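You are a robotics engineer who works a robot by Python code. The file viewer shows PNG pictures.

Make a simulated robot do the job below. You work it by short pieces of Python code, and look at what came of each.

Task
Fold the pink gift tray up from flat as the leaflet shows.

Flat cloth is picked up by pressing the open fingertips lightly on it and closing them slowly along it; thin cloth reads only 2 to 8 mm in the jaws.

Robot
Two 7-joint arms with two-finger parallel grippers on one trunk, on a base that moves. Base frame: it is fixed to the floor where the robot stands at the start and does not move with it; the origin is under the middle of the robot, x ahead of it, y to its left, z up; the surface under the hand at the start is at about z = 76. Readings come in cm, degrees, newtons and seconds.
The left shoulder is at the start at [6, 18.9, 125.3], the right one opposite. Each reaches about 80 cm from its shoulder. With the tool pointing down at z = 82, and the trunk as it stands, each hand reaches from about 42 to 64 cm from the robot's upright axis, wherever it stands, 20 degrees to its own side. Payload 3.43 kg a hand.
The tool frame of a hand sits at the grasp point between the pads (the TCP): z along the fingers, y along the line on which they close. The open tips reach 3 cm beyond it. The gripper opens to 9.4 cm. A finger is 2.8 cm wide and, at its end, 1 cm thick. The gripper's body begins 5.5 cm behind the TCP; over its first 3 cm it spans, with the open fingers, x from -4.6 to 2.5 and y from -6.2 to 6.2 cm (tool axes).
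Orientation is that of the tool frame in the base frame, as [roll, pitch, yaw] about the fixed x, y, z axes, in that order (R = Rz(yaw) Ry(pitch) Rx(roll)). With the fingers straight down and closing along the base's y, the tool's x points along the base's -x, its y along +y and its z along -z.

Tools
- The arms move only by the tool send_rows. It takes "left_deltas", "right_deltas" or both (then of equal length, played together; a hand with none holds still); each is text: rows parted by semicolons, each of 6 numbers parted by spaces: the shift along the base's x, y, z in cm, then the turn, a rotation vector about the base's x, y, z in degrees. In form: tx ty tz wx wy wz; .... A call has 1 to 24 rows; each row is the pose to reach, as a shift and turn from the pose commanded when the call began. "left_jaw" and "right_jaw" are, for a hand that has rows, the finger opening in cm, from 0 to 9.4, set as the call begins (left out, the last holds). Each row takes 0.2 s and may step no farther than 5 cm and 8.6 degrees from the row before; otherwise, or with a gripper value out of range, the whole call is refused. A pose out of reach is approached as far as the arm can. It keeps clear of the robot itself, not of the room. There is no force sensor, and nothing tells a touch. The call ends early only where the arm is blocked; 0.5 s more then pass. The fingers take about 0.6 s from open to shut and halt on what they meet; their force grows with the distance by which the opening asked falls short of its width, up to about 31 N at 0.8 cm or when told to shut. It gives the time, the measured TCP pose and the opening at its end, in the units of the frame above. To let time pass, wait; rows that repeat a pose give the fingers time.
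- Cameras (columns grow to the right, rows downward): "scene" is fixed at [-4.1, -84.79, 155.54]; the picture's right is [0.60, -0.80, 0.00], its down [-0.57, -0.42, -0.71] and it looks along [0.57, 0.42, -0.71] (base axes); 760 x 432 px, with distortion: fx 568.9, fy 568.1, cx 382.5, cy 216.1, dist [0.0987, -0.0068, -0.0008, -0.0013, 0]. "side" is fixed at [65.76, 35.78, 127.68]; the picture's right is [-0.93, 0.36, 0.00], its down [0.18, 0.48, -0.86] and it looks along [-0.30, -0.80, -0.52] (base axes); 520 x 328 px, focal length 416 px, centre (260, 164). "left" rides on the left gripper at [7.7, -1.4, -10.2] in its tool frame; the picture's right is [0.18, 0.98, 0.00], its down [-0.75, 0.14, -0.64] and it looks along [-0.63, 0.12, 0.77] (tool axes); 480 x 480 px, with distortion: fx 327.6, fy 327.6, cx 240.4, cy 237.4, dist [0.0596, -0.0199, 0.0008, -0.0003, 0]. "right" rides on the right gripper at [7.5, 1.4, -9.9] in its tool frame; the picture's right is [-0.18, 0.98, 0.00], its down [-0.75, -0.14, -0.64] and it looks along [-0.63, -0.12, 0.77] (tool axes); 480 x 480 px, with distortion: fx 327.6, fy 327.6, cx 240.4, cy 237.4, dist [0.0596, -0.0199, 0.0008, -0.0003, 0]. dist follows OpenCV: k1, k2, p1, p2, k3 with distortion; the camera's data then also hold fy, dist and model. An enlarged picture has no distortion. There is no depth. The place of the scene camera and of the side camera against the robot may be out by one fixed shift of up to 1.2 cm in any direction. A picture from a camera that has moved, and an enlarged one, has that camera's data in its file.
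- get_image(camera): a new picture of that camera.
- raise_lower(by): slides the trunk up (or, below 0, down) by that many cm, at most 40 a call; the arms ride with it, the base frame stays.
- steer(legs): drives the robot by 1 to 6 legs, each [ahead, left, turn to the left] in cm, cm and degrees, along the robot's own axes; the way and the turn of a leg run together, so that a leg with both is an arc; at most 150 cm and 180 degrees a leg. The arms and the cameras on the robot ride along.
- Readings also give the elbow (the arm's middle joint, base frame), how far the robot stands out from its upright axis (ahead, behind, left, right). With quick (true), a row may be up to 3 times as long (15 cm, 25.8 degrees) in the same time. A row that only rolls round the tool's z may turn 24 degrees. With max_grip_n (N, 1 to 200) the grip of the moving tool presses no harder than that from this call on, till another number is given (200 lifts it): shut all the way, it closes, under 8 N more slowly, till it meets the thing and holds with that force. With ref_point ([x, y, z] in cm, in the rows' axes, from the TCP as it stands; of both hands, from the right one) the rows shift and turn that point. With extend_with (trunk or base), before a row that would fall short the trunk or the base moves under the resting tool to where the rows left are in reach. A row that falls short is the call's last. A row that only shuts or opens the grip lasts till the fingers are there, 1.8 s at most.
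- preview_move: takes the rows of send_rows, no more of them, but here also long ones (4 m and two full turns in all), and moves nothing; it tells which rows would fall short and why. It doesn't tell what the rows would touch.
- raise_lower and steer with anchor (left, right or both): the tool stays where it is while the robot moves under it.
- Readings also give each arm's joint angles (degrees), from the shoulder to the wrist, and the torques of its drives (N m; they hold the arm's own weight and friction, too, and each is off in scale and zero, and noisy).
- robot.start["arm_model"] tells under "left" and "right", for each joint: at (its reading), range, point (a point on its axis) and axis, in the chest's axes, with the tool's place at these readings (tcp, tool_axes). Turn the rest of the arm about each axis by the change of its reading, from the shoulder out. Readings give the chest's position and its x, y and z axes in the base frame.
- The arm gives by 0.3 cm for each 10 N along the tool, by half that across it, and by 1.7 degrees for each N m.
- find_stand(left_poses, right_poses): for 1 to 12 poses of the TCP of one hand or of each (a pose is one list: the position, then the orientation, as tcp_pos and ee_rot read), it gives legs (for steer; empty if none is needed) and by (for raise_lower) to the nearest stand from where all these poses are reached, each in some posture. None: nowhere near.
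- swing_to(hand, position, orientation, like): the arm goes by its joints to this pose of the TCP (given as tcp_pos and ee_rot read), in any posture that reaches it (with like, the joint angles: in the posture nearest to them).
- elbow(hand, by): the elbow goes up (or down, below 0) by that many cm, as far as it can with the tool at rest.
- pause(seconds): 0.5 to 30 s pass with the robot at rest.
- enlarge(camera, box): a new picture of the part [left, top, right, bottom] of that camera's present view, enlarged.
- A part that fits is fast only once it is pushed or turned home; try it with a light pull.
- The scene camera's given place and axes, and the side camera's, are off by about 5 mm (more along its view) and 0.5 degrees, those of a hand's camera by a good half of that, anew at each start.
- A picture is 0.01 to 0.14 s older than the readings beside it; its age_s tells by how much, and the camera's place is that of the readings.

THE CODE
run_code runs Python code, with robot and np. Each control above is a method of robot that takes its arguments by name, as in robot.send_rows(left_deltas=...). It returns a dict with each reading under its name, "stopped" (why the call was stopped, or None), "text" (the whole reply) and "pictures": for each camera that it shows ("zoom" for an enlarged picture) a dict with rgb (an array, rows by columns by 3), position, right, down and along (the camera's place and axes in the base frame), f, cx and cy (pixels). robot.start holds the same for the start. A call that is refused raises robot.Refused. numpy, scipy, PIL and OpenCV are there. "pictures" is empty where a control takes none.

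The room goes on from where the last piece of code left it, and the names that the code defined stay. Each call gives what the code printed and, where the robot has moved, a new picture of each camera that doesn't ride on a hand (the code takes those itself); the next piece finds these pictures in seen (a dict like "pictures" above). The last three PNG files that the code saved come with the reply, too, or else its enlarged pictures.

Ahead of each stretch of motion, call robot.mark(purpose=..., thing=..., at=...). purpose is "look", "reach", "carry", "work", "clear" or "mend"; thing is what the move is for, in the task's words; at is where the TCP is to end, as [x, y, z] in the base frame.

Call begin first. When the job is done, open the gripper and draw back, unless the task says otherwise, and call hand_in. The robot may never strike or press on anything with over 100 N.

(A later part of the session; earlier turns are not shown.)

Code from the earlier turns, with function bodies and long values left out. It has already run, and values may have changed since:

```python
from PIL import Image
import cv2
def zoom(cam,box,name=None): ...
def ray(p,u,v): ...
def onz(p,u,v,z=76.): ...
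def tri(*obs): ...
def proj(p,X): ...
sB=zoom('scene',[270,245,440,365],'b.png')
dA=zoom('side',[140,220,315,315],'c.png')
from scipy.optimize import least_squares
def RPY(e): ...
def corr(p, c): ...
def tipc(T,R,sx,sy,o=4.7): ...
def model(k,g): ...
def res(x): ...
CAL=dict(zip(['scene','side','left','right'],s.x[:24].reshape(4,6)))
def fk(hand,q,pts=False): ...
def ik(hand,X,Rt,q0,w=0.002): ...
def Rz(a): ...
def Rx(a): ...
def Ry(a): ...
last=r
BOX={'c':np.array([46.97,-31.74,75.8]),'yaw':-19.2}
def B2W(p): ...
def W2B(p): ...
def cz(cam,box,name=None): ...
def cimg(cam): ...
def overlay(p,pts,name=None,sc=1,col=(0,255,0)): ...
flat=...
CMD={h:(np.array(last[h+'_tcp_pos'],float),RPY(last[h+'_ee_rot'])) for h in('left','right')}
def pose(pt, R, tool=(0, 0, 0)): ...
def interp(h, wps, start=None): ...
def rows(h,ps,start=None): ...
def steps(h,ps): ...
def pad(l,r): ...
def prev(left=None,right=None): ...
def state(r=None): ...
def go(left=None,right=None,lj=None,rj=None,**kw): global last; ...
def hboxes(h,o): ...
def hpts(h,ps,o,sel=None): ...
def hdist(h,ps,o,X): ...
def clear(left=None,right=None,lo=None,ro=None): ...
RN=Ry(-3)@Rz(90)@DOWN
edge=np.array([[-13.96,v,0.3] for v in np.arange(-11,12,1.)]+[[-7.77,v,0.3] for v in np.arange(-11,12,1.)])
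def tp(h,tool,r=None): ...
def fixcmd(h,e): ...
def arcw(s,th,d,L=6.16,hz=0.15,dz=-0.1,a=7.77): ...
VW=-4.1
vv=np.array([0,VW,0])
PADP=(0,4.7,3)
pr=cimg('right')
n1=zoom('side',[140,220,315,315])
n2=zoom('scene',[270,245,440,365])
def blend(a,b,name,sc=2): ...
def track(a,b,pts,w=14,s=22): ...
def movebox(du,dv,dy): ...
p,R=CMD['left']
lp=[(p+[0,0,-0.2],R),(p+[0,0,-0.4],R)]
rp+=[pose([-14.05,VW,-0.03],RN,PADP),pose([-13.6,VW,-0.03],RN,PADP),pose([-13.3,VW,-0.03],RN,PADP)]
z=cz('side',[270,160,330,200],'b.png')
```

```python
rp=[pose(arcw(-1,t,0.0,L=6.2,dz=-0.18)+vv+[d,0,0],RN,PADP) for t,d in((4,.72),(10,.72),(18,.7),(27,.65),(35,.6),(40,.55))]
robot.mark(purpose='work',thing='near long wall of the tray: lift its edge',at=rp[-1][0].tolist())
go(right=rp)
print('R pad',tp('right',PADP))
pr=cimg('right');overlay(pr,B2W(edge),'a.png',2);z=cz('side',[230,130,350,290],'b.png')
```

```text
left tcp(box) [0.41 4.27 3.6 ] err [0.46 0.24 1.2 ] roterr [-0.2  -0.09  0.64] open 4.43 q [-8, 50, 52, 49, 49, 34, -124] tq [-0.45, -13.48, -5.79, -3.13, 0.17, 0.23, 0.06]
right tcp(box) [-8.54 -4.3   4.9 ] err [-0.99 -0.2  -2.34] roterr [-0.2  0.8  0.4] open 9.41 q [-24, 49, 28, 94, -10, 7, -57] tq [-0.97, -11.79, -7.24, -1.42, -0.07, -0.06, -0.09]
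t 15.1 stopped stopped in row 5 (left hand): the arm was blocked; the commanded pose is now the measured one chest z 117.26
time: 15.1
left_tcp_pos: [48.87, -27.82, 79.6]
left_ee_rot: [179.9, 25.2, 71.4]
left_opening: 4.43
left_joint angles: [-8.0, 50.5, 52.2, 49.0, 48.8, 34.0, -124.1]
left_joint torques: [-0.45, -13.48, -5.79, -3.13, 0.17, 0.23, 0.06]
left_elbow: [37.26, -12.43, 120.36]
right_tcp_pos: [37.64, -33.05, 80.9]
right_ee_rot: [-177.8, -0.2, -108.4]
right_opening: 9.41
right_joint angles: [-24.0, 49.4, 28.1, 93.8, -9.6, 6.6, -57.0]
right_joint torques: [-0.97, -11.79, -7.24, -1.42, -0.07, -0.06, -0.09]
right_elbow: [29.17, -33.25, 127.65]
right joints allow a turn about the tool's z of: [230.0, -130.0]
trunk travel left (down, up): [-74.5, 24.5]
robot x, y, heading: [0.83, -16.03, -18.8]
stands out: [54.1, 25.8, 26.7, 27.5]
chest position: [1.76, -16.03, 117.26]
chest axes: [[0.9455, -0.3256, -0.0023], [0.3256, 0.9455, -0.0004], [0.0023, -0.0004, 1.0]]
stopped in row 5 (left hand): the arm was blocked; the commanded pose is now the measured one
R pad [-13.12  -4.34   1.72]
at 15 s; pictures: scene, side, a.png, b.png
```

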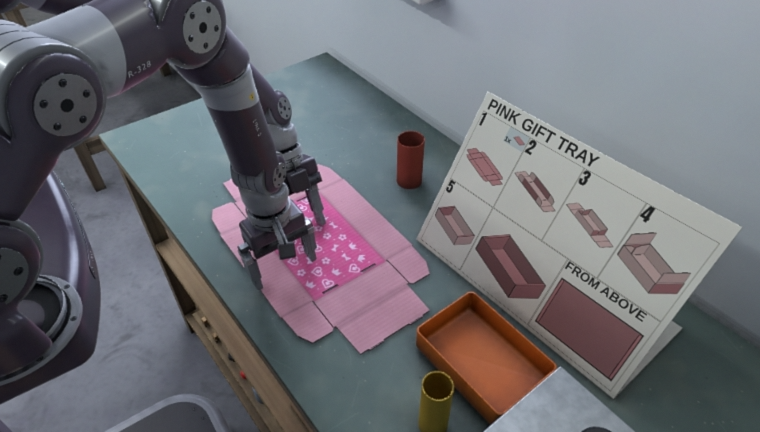

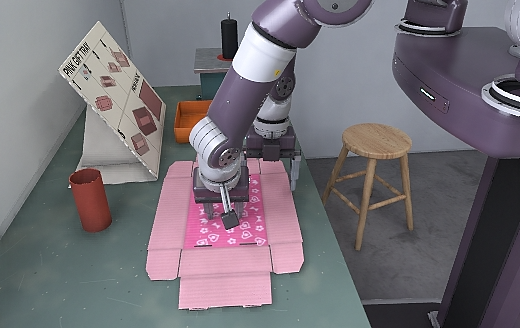

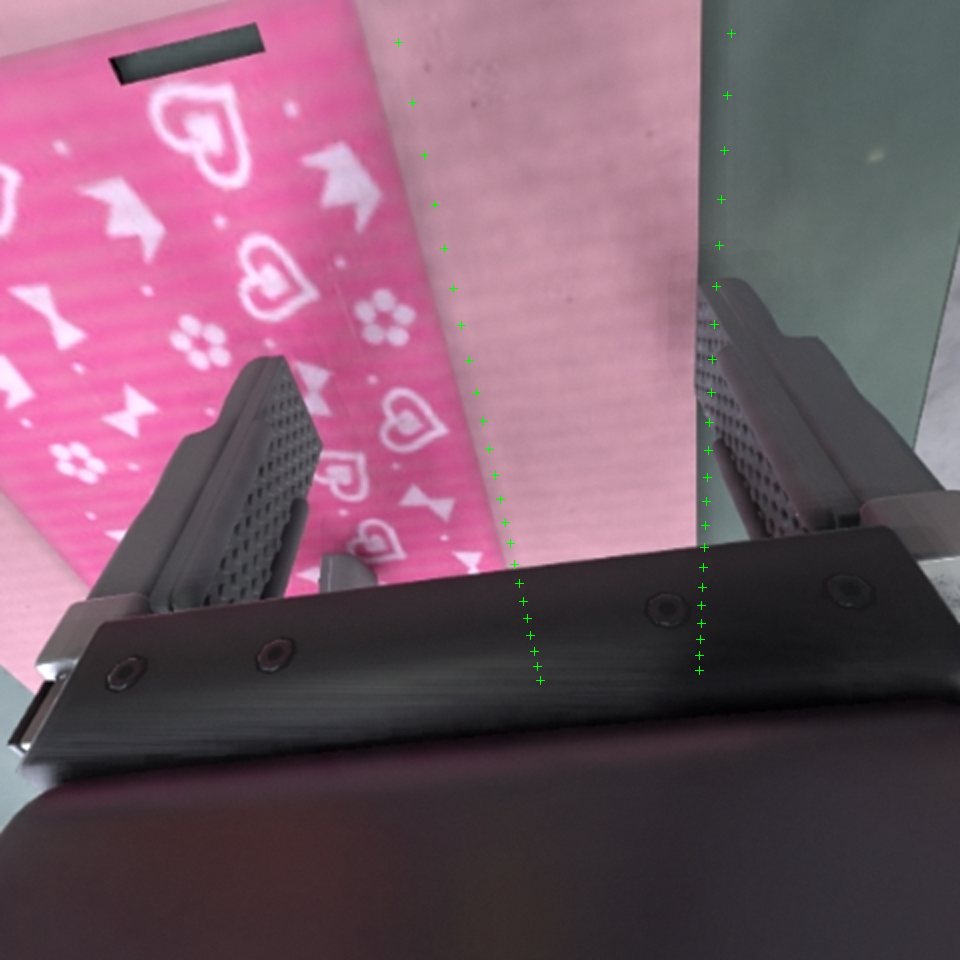

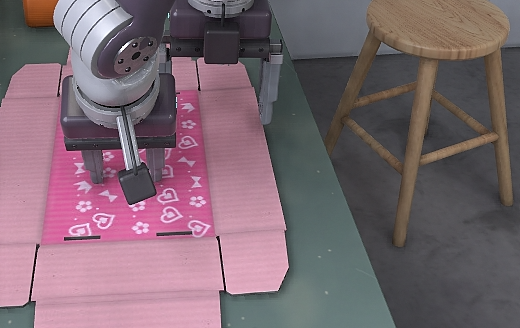

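```python
def resync(h=None):
    for k in([h] if h else('left','right')): CMD[k]=(np.array(last[k+'_tcp_pos'],float),RPY(last[k+'_ee_rot']))
resync()
BOX0={'c':np.array([46.97,-31.74,76.0]),'yaw':-19.2}
def W2B0(p): return (np.array(p,float)-BOX0['c'])@Rz(BOX0['yaw'])
def locate(ptsA,ptsB,s=40,thr=0.85,show=True):
    n1=zoom('side',[140,220,315,315]); n2=zoom('scene',[270,245,440,365]);X=[];Y=[]
    for cam,a,b,pts in(('side',dA,n1,ptsA),('scene',sB,n2,ptsB)):
        ac=corr(a,CAL[cam])
        for (u,v),(u2,v2,m) in zip(pts,track(a,b,pts,s=s)):
            x=W2B0(onz(ac,u,v,76.3));y=W2B0(onz(ac,u2,v2,76.3))
            if show: print(cam,x[:2],(y-x)[:2],round(m,2))
            if m>thr: X.append(x[:2]);Y.append(y[:2])
    X=np.array(X);Y=np.array(Y)
    f=lambda p:((X@Rz(p[2])[:2,:2].T+p[:2])-Y).ravel()
    s=least_squares(f,[0,0,0],loss='soft_l1',f_scale=0.05);print('fit',s.x,'rms',np.sqrt(np.mean(s.fun**2)).round(3),len(X))
    return s.x,n1,n2
def setbox(p): BOX['c']=BOX0['c']+Rz(BOX0['yaw'])@np.array([p[0],p[1],0]);BOX['yaw']=BOX0['yaw']+p[2]
PA=[(131,105),(387,274),(111,282),(277,84),(165,97),(222,72),(320,66)];PB=[(483,69),(372,407),(631,257),(266,148),(363,95),(262,64),(171,105)]
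p,n1,n2=locate(PA,PB);setbox(p)
overlay(corr(n1,CAL['side']),B2W(flat),'a.png',2);overlay(corr(n2,CAL['scene']),B2W(flat),'b.png',2)
z=cz('side',[270,160,330,200],'c.png')
state();print(tp('right',PADP))
```

```text
side [ 7.63 12.19] [0.14 0.35] 0.93
side [-7.08 25.39] [-0.24 -0.16] 0.94
side [ 7.07 25.36] [-0.22  0.27] 0.95
side [-1.13 10.65] [0.22 0.11] 0.96
side [ 5.65 11.56] [0.2  0.33] 0.97
side [2.32 9.41] [0.25 0.22] 0.9
side [-3.79  9.08] [0.27 0.03] 0.94
scene [  7.73 -12.09] [0.97 0.41] 0.97
scene [ -7.1  -25.28] [ 1.35 -0.03] 0.97
scene [  6.98 -25.34] [1.37 0.39] 0.97
scene [ -3.78 -10.3 ] [0.88 0.04] 0.97
scene [  1.86 -10.13] [0.87 0.23] 0.96
scene [-1.27 -5.56] [0.74 0.12] 0.97
scene [-6.31 -5.33] [ 0.71 -0.04] 0.97
fit [0.56 0.15 1.81] rms 0.027 14
left tcp(box) [0.08 4.18 3.6 ] err [0. 0. 0.] roterr [0. 0. 0.] open 4.43 q [-8, 50, 52, 49, 49, 34, -124] tq [-0.45, -13.48, -5.79, -3.13, 0.17, 0.23, 0.06]
right tcp(box) [-9.07 -4.17  4.9 ] err [0. 0. 0.] roterr [0. 0. 0.] open 9.41 q [-24, 49, 28, 94, -10, 7, -57] tq [-0.97, -11.79, -7.24, -1.42, -0.07, -0.06, -0.09]
t 15.1 stopped stopped in row 5 (left hand): the arm was blocked; the commanded pose is now the measured one chest z 117.26
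[-13.66  -4.1    1.72]
at 15 s; pictures: a.png, b.png, c.png
```

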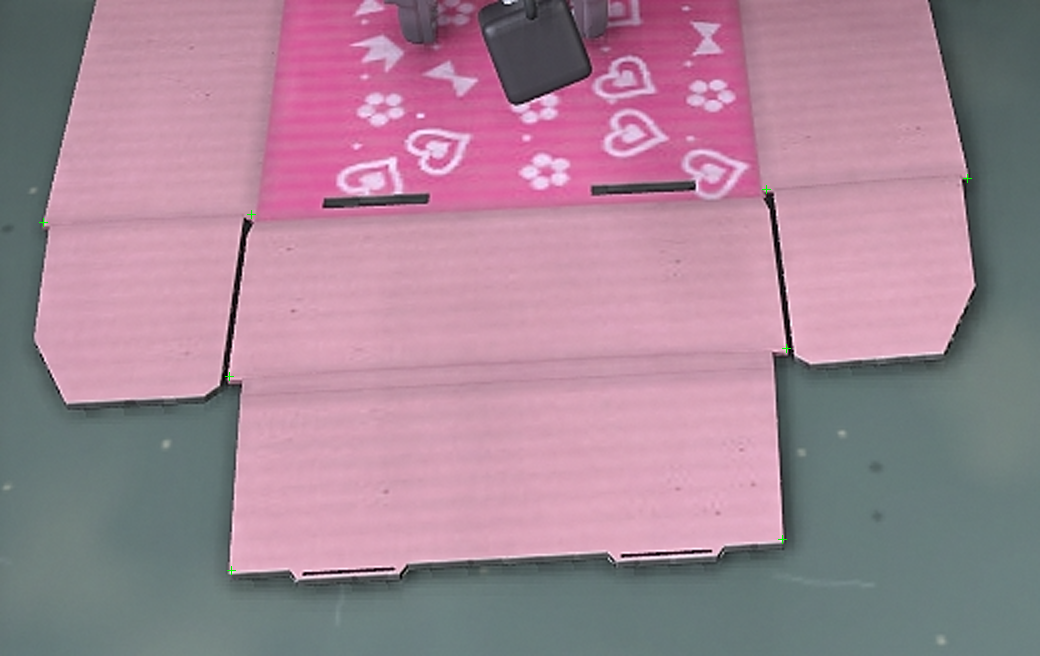

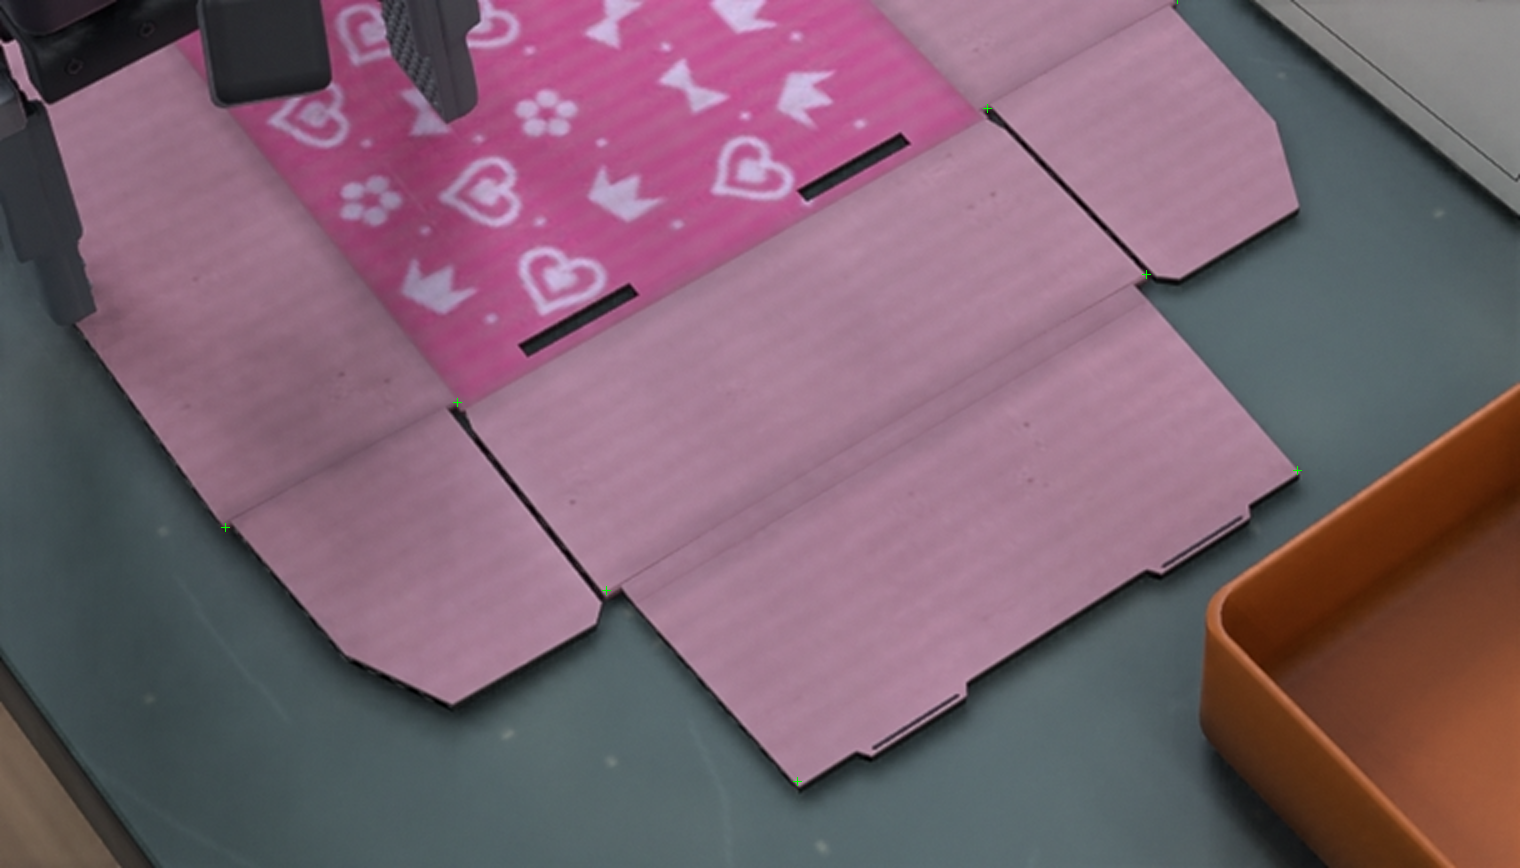

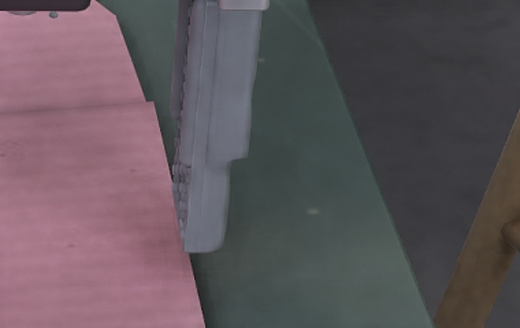

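```python
p,R=CMD['left'];lp=[(p+[0,0,-0.4],R),(p+[0,0,-0.85],R)]
rp=interp('right',[(1,pose([-14.2,VW,1.3],RN,PADP)),(3,pose([-14.35,VW,0.15],RN,PADP))])
rp+=[pose([-13.9,VW,0.1],RN,PADP),pose([-13.4,VW,0.1],RN,PADP),pose([-13.27,VW,0.14],RN,PADP)]
robot.mark(purpose='mend',thing='near long wall: take its edge again after the stop',at=rp[-1][0].tolist())
go(lp,rp)
print('R pad',tp('right',PADP),'L',tp('left',(1.4,0,3)),last['chest position'])
z=cz('right',[290,100,420,230]);overlay(z,B2W(edge),'a.png',2);
p,_,_=locate(PA,PB,show=False)
```

```text
left tcp(box) [-0.01  4.12  3.59] err [-0.09 -0.06  0.84] roterr [-0.2  0.  -0.1] open 4.44 q [-8, 52, 52, 48, 48, 34, -124] tq [0.15, -6.27, -1.77, -0.91, -0.54, -1.02, -0.05]
right tcp(box) [-9.42 -4.18  3.21] err [-0.68 -0.08 -0.17] roterr [-0.2   0.3   0.09] open 9.41 q [-24, 52, 29, 92, -12, 5, -55] tq [0.14, -13.58, -10.38, -4.17, -0.06, -1.13, -0.02]
t 16.5 stopped None chest z 117.33
R pad [-13.97  -4.2   -0.01] L [-0.    4.1   0.28] [1.38, -15.84, 117.33]
fit [0.53 0.16 1.89] rms 0.033 14
at 16 s; pictures: scene, side, a.png
```

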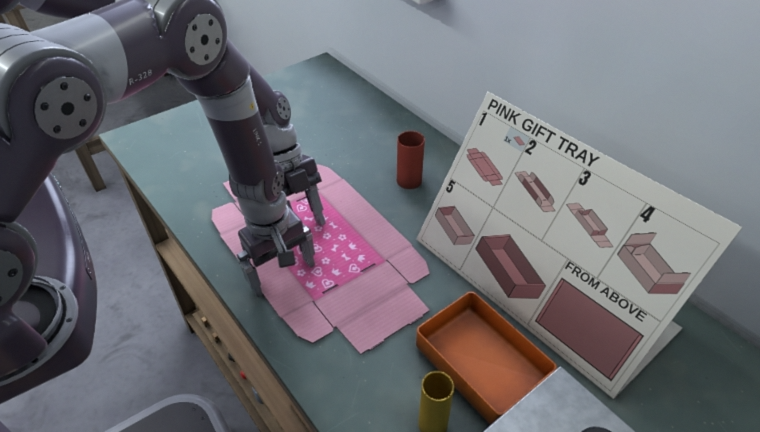

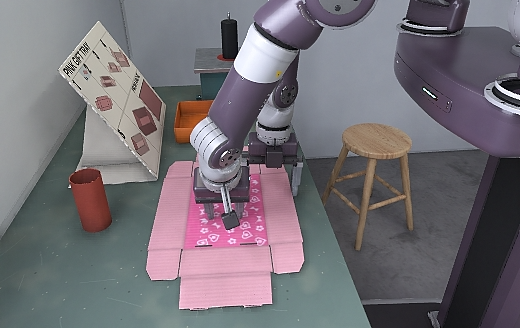

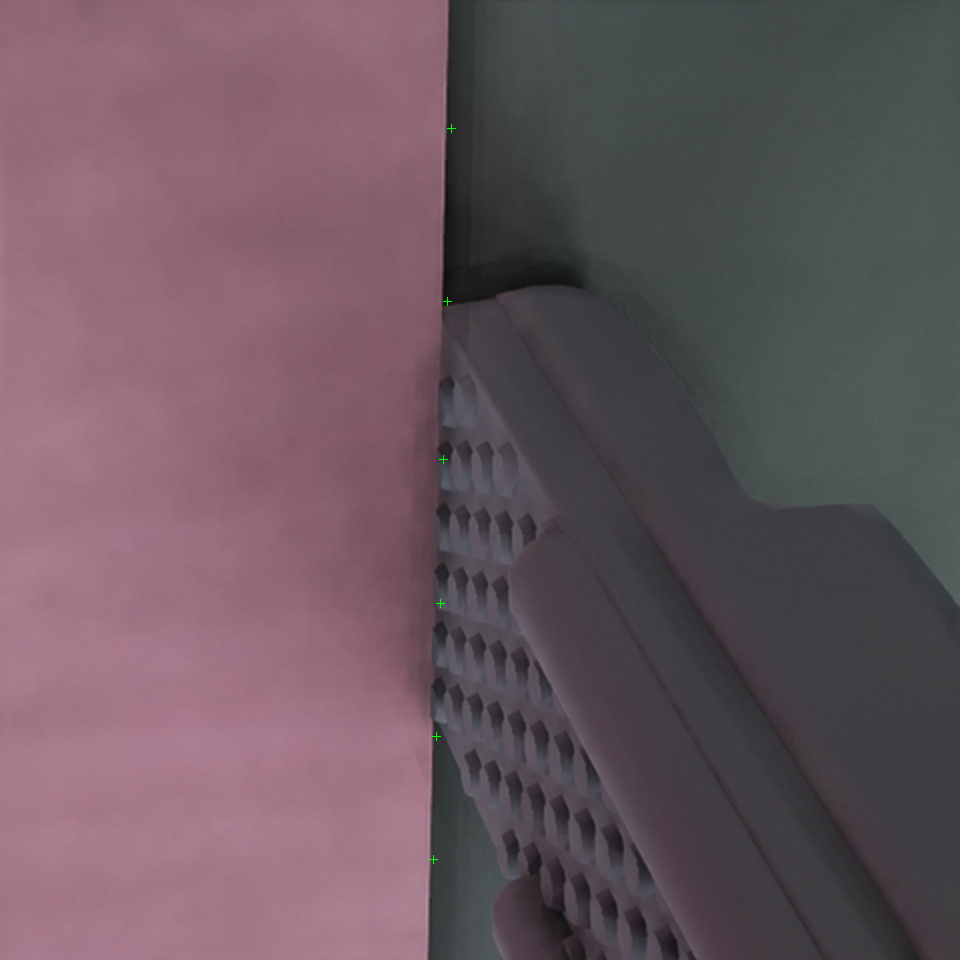

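```python
rp=[pose(arcw(-1,t,0.0,L=6.2,dz=-0.1)+vv+[d,0,0],RN,PADP) for t,d in((2.5,.85),(8,.9),(15,.9),(22,.85),(28,.8))]
robot.mark(purpose='work',thing='near long wall of the tray: lift its edge',at=rp[-1][0].tolist())
go(right=rp)
print('R pad',tp('right',PADP))
p,_,_=locate(PA,PB,show=False)
pr=cimg('right');overlay(pr,B2W(edge),'a.png',2);z=cz('side',[230,130,350,290],'b.png')
```

```text
left tcp(box) [-0.02  4.21  3.62] err [-0.09  0.03  0.87] roterr [-0.21 -0.27  0.23] open 4.45 q [-8, 51, 52, 48, 49, 34, -124] tq [-0.6, -6.2, -0.69, -0.21, -0.68, -0.56, -0.2]
right tcp(box) [-8.67 -4.19  5.98] err [-0.72 -0.09 -0.23] roterr [-0.4   0.4   0.39] open 9.41 q [-24, 49, 26, 95, -9, 8, -59] tq [-0.15, -14.74, -10.95, -4.68, 0.03, -1.15, 0.04]
t 17.8 stopped None chest z 117.3
R pad [-13.23  -4.24   2.77]
fit [0.7  0.2  2.41] rms 0.023 14
at 18 s; pictures: scene, side, a.png, b.png
```

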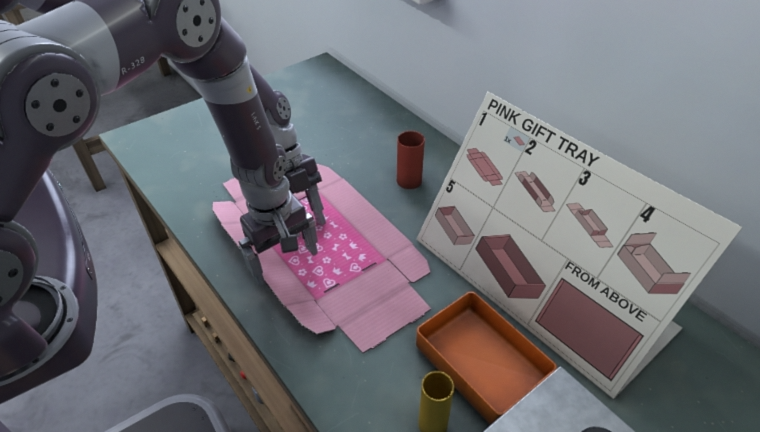

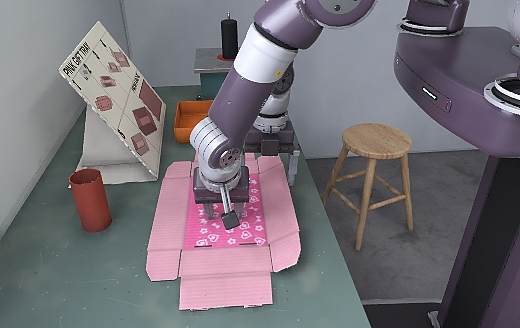

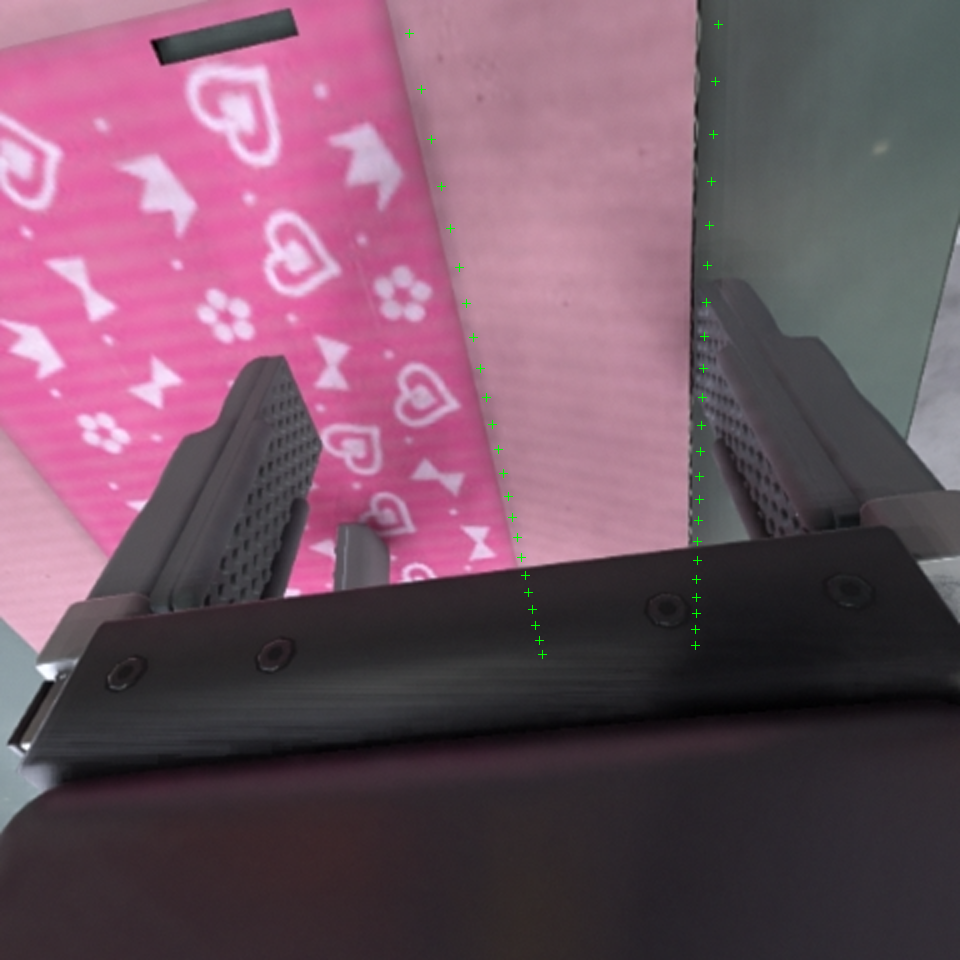

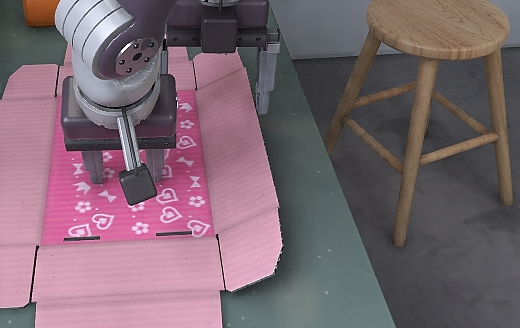

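```python
setbox(p)
z=cz('right',[310,110,400,220],'a.png');z2=cz('side',[270,155,320,195],'b.png')
def wallpt(s,th,r,v,off=0.0,hz=0.15,a=7.77):
    # point on a long wall: r along it from the crease, off = towards its inner face
    t=np.radians(th);return np.array([s*(a+r*np.cos(t)-off*np.sin(t)),v,hz+r*np.sin(t)+off*np.cos(t)])
z3=cz('side',[255,220,325,290]);overlay(z3,B2W([wallpt(-1,t,6.19,11.86,.15) for t in(0,10,20,30,40)]),'c.png',2);
print(tp('right',PADP))
```

```text
[-13.42  -4.15   2.77]
at 18 s; pictures: a.png, b.png, c.png
```

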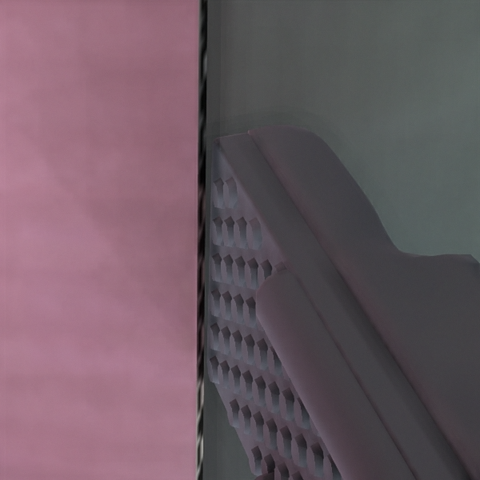

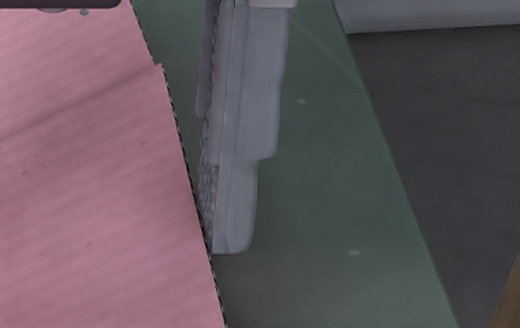

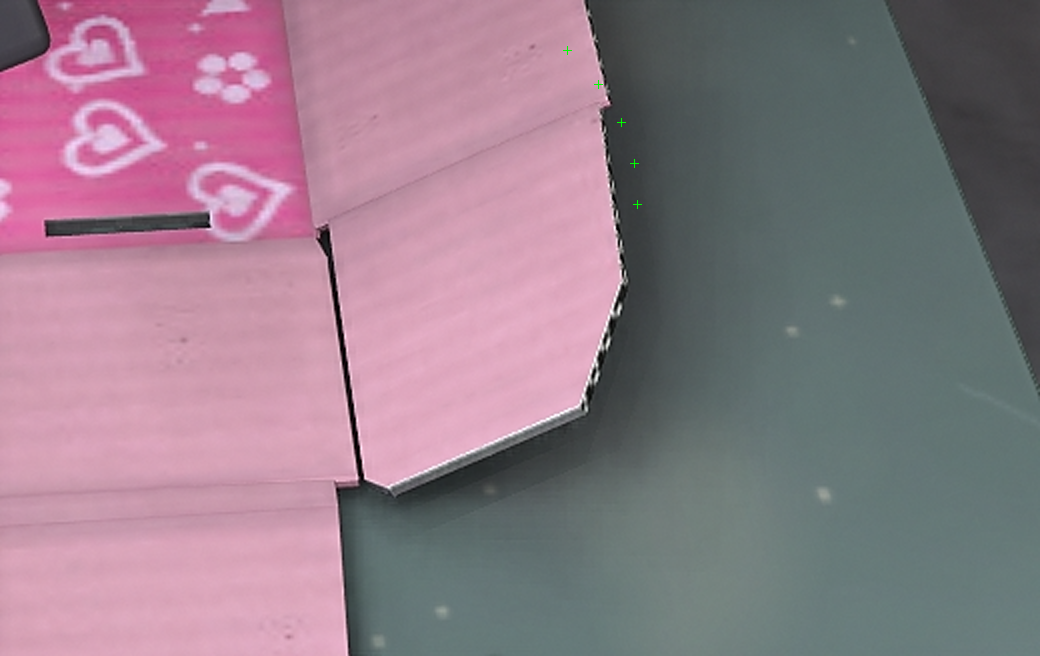

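```python
def arcp(s,th,dh,dr,L=6.2,dz=-0.12):
    # tip point on the arc, with horizontal preload dh and radial preload dr
    return arcw(s,th,dr,L=L,dz=dz)+[-s*dh,0,0]
rp=[pose(arcp(-1,t,dh,dr)+vv,RN,PADP) for t,dh,dr in((34,.7,.05),(44,.6,.15),(55,.45,.3),(67,.35,.45),(79,.25,.6),(91,.2,.7),(102,.2,.75),(111,.2,.8),(115,.2,.8))]
robot.mark(purpose='work',thing='near long wall of the tray: fold it up and a little past upright',at=rp[-1][0].tolist())
print(clear(None,rp))
go(right=rp)
print('R pad',tp('right',PADP))
p,_,_=locate(PA,PB,show=False);setbox(p)
pr=cimg('right');overlay(pr,B2W(edge),'a.png',2)
z3=cz('side',[225,190,305,290]);overlay(z3,B2W([wallpt(-1,t,6.19,11.86,.15) for t in range(70,131,10)]),'c.png',2);
```

```text
[2.92 3.06 3.28 3.49 3.54 3.51 3.44 3.29 3.21]
left tcp(box) [-0.08  4.16  3.62] err [-0.06  0.03  0.87] roterr [-0.21 -0.26  0.23] open 4.43 q [-8, 51, 52, 48, 49, 34, -124] tq [-0.87, -4.92, -0.12, 0.06, -0.74, -0.55, -0.16]
right tcp(box) [-1.11 -3.96  8.53] err [-0.25  0.14  0.19] roterr [-0.    0.7   0.19] open 9.41 q [-20, 55, 17, 83, -2, 23, -71] tq [-0.5, -13.14, -9.18, -4.02, -0.1, -0.88, 0.01]
t 19.8 stopped None chest z 117.3
R pad [-5.69 -3.98  5.34]
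fit [0.77 0.21 2.66] rms 0.025 12
at 20 s; pictures: scene, side, a.png, c.png
```

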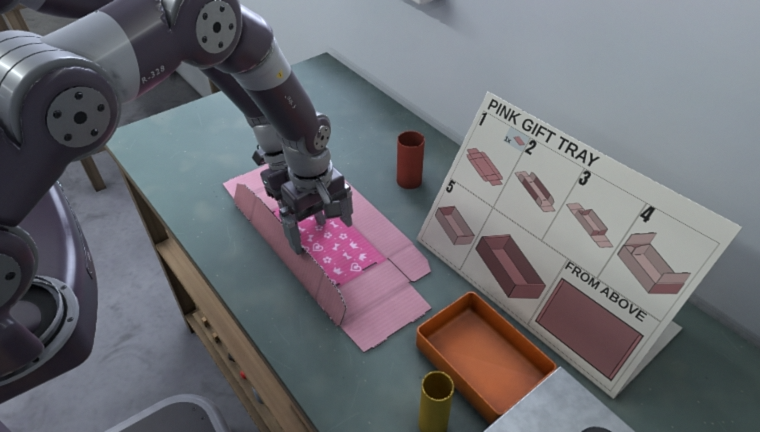

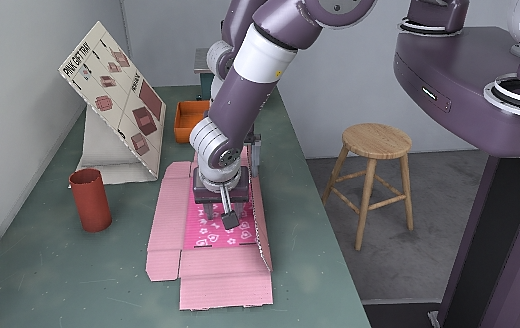

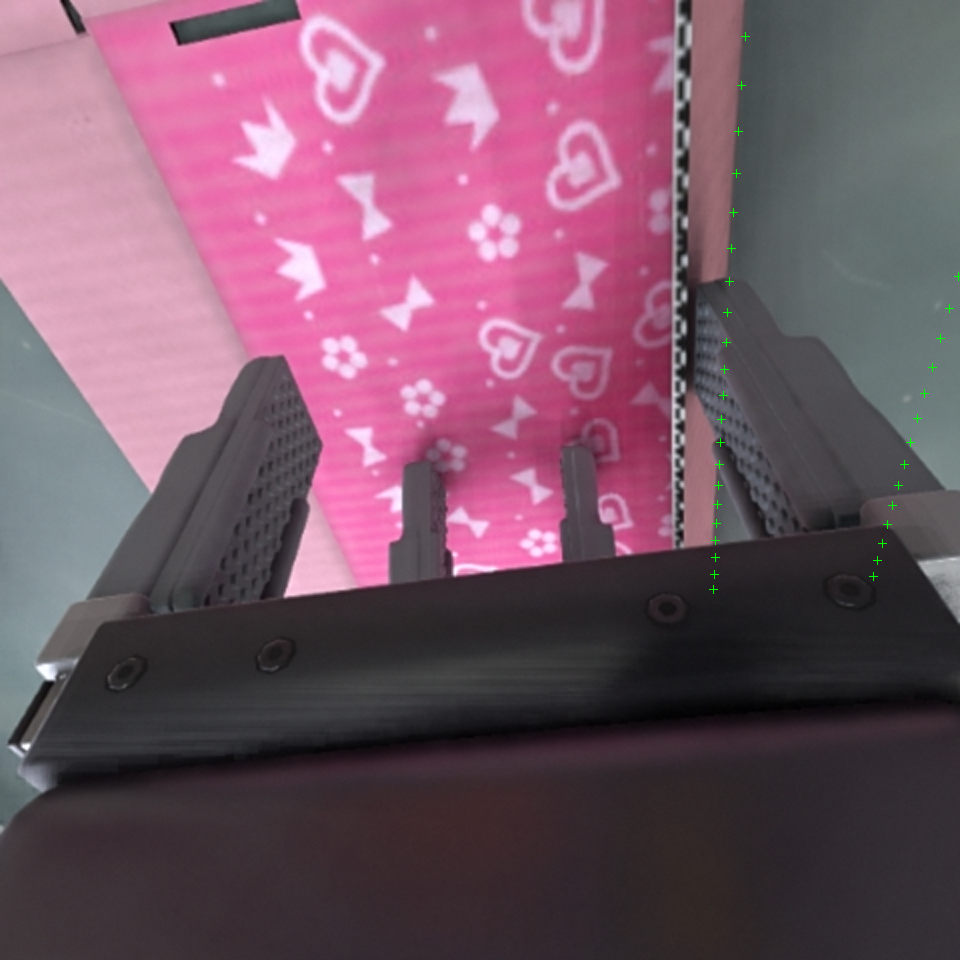

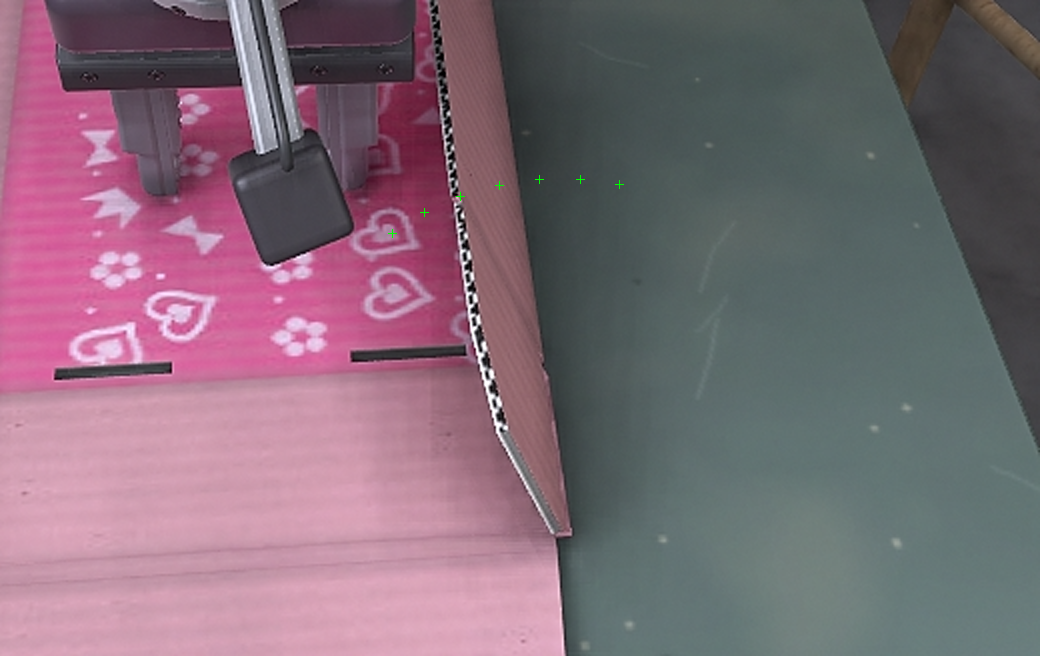

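```python
rp=[pose([u,VW,z],RN,PADP) for u,z in((-6.6,5.25),(-8.2,5.3),(-9.5,5.3))]
robot.mark(purpose='clear',thing='near long wall: ease off to let it spring back',at=rp[-1][0].tolist())
go(right=rp)
print('R pad',tp('right',PADP))
pr=cimg('right');overlay(pr,B2W(edge),'a.png',2)
z3=cz('side',[225,190,305,290]);overlay(z3,B2W([wallpt(-1,t,6.19,11.86,.15) for t in range(70,131,10)]),'c.png',2);
```

```text
left tcp(box) [-0.13  4.17  3.62] err [-0.05  0.04  0.87] roterr [-0.31 -0.26  0.23] open 4.43 q [-8, 51, 52, 48, 49, 34, -124] tq [-0.12, -5.79, 0.25, 0.31, -0.79, -0.67, -0.15]
right tcp(box) [-4.99 -4.18  8.62] err [-0.03 -0.08  0.08] roterr [ 0.1   0.1  -0.16] open 9.41 q [-21, 49, 22, 91, -3, 15, -68] tq [-0.41, -12.48, -8.92, -3.17, 0.01, -0.11, -0.14]
t 20.8 stopped None chest z 117.29
R pad [-9.54 -4.17  5.39]
at 21 s; pictures: scene, side, a.png, c.png
```

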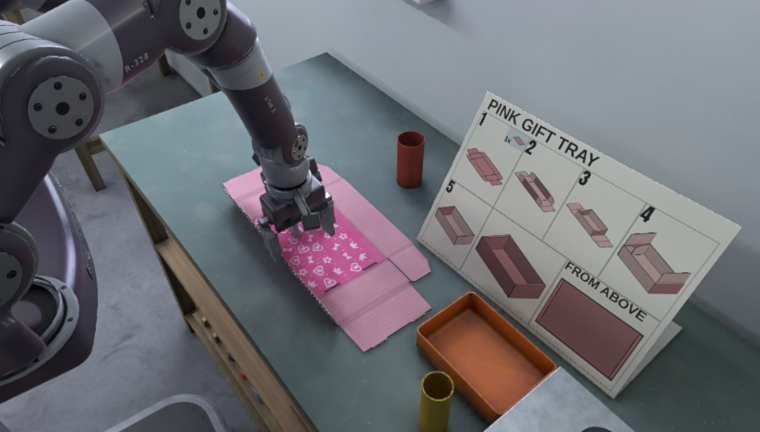

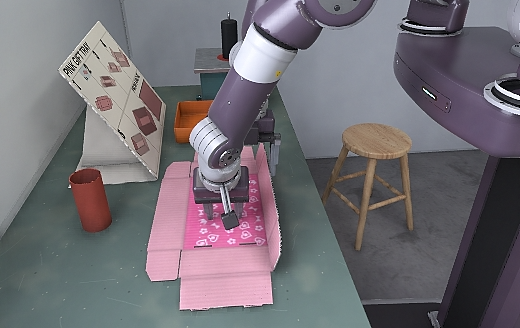

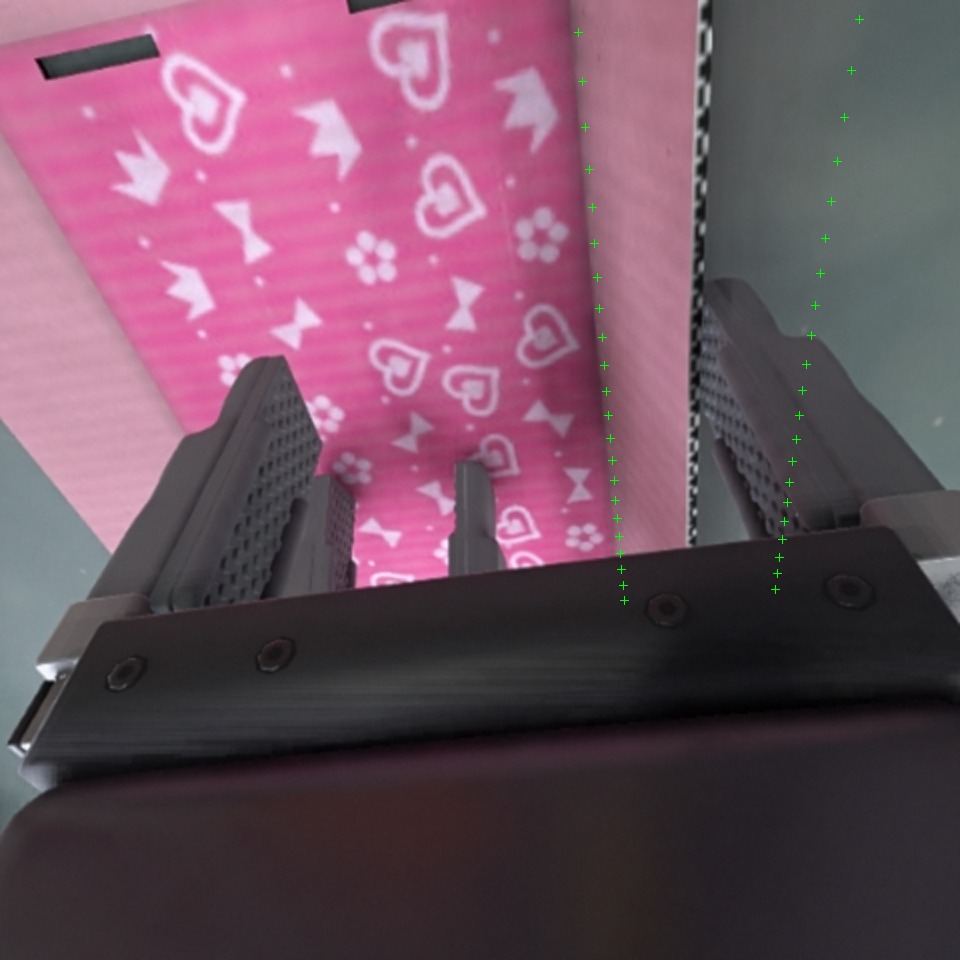

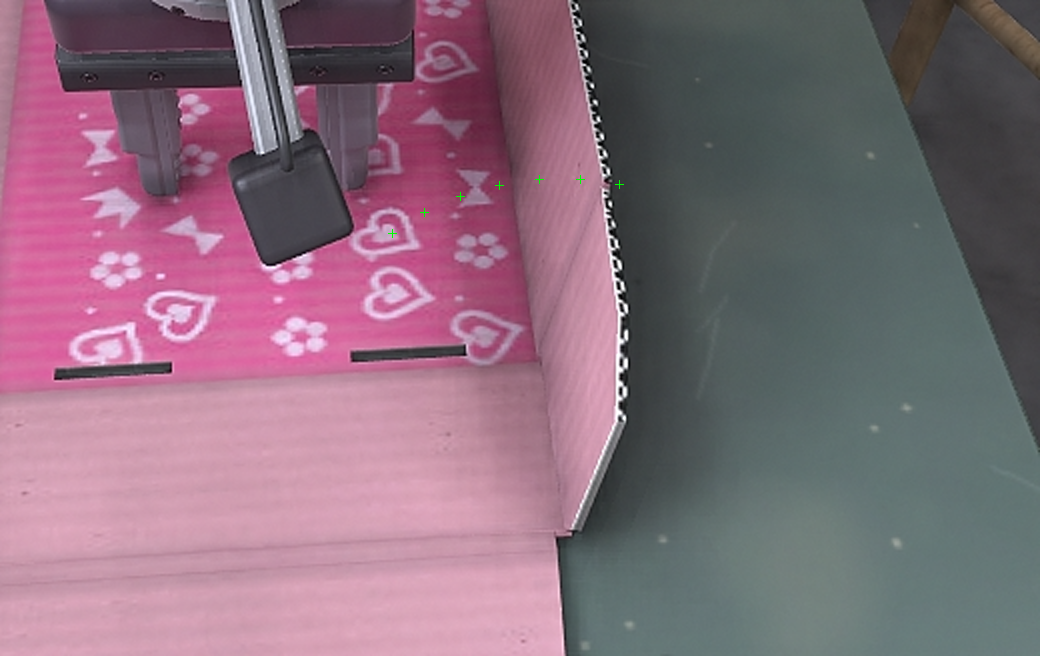

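```python
def facep(s,th,r,dh=0.0): return wallpt(s,th,r,VW,off=-0.2)+[-s*dh,0,0]
rp=[pose(facep(-1,t,r,dh),RN,PADP) for t,r,dh in((85,5.15,.05),(100,5.1,.15),(113,5.1,.25),(124,5.1,.3),(132,5.1,.35),(133,5.1,.35))]
robot.mark(purpose='work',thing='near long wall: crease it past upright so that it stays up',at=rp[-1][0].tolist())
print(clear(None,rp))
go([CMD['left']],rp,lj=1.0)
print('R pad',tp('right',PADP))
pr=cimg('right');overlay(pr,B2W(edge),'a.png',2)
z3=cz('side',[225,190,305,290]);overlay(z3,B2W([wallpt(-1,t,6.19,11.86,.15) for t in range(70,151,10)]),'c.png',2);
```

```text
[3.37 3.3  3.12 2.91 2.78 2.77]
left tcp(box) [-0.23  4.24  3.68] err [-0.15  0.11  0.93] roterr [-0.11 -0.18 -0.31] open 1.21 q [-8, 51, 52, 48, 49, 34, -124] tq [-0.96, -5.95, -1.52, -1.47, -0.28, -0.97, -0.07]
right tcp(box) [ 0.26 -4.19  7.47] err [-0.18 -0.09  0.21] roterr [-0.1   0.6  -0.16] open 9.41 q [-19, 58, 16, 78, -2, 25, -72] tq [-0.65, -13.59, -9.1, -3.75, -0.09, -0.79, -0.02]
t 22.2 stopped None chest z 117.3
R pad [-4.31 -4.18  4.28]
at 22 s; pictures: scene, side, a.png, c.png
```

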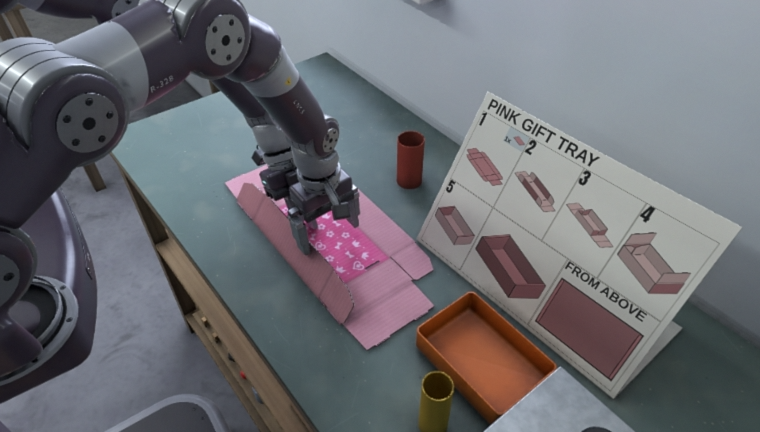

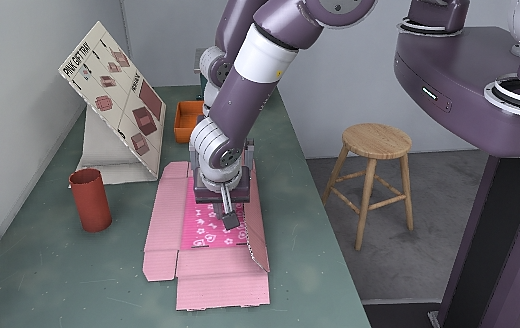

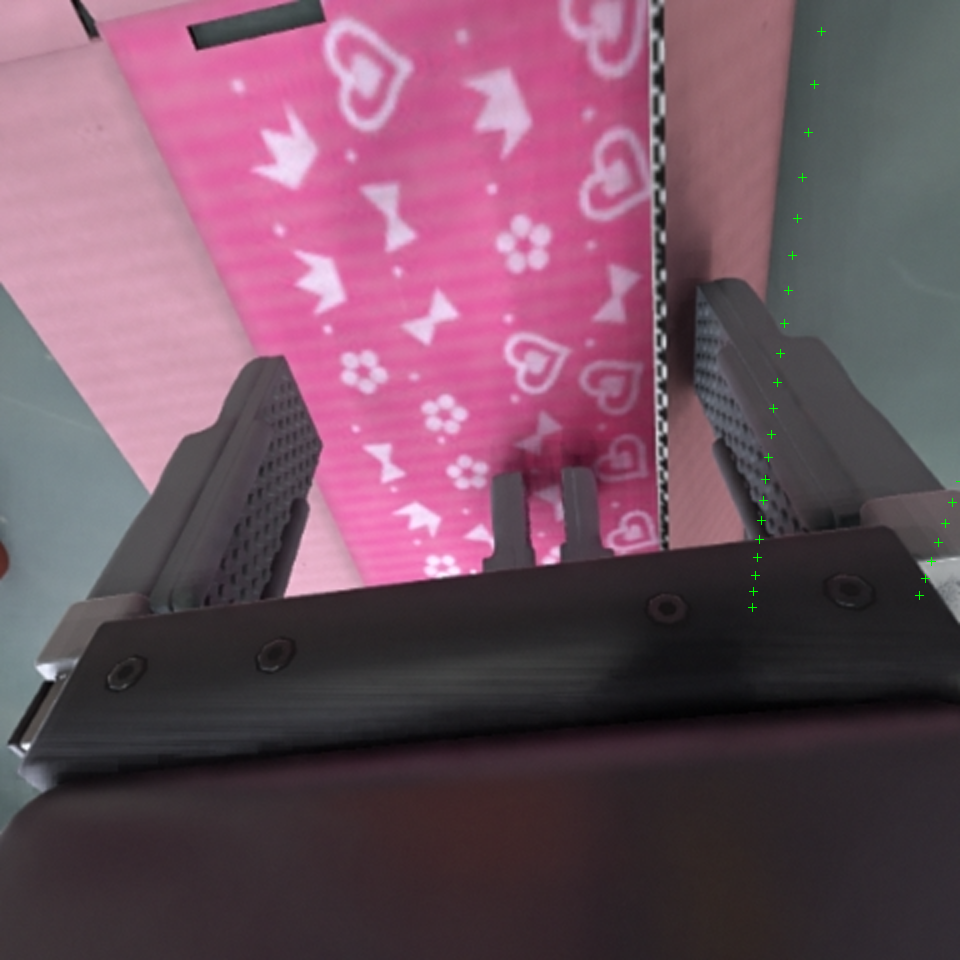

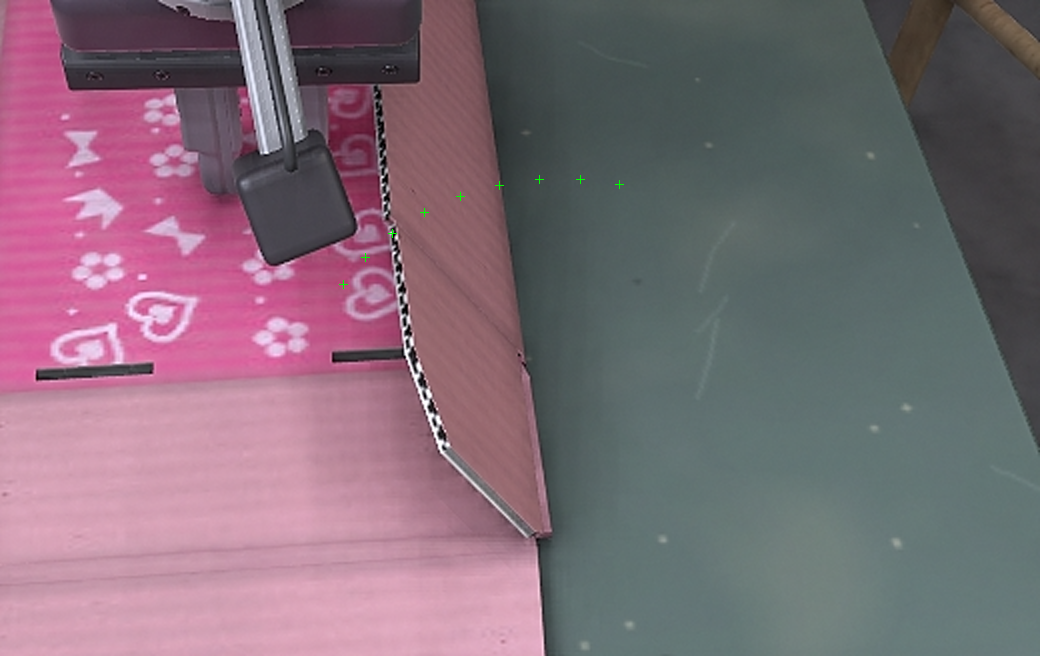

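```python
PA=[(131,105),(387,274),(111,282),(277,84),(165,97),(222,72),(190,86),(300,279)];PB=[(483,69),(372,407),(631,257),(363,95),(415,95),(392,58),(433,378)]
p,_,_=locate(PA,PB,s=55,show=False);setbox(p)
print('R pad',tp('right',PADP))
def wallang(s,cam='side',vend=11.86,box=None,name='c.png',rng=range(70,151,10)):
    z3=cz('side',box or([225,190,305,290] if s<0 else [150,190,230,290]));overlay(z3,B2W([wallpt(s,t,6.19,vend,.15) for t in rng]),name,2);return z3
rp=[pose(facep(-1,t,r,dh),RN,PADP) for t,r,dh in((133,5.3,.3),(137,5.3,.3),(137,5.3,.3))]
robot.mark(purpose='work',thing='near long wall: crease it past upright so that it stays up',at=rp[-1][0].tolist())
go(right=rp);print('R pad',tp('right',PADP));wallang(-1,name='a.png')
rp=[pose(facep(-1,t,r,dh),RN,PADP) for t,r,dh in((122,5.3,0),(103,5.3,0),(86,5.3,0),(78,5.3,0))]
robot.mark(purpose='clear',thing='near long wall: ease off',at=rp[-1][0].tolist())
go(right=rp);print('R pad',tp('right',PADP))
p,_,_=locate(PA,PB,s=55,show=False);setbox(p);wallang(-1,name='b.png')
pr=cimg('right');overlay(pr,B2W(edge),'c.png',2);
```

```text
fit [1.32 0.23 2.8 ] rms 0.071 15
R pad [-4.86 -4.17  4.28]
left tcp(box) [-0.76  4.25  3.68] err [-0.15  0.11  0.93] roterr [-0.21 -0.17 -0.31] open 1.21 q [-8, 51, 52, 48, 49, 34, -124] tq [-0.79, -6.17, -2.25, -1.71, -0.2, -1.03, -0.06]
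right tcp(box) [ 0.48 -4.07  7.32] err [-0.33  0.03  0.17] roterr [-0.1  0.6 -0.3] open 9.41 q [-19, 60, 16, 76, -2, 26, -72] tq [0.25, -14.1, -10.42, -4.86, -0.15, -0.87, -0.07]
t 22.9 stopped None chest z 117.3
R pad [-4.09 -4.05  4.13]
left tcp(box) [-0.75  4.25  3.68] err [-0.14  0.12  0.93] roterr [-0.21 -0.17 -0.31] open 1.21 q [-8, 51, 52, 48, 49, 34, -124] tq [-0.85, -7.02, -1.95, -0.93, -0.29, -1.19, -0.05]
right tcp(box) [-4.71 -4.11  8.55] err [-0.18 -0.01  0.02] roterr [-0.   0.  -0.3] open 9.41 q [-21, 50, 21, 89, -3, 17, -68] tq [-0.98, -13.01, -8.64, -2.56, 0.01, -0.01, -0.08]
t 24.1 stopped None chest z 117.3
R pad [-9.25 -4.09  5.31]
fit [1.32 0.22 2.81] rms 0.048 15
at 24 s; pictures: scene, side, a.png, b.png, c.png
```

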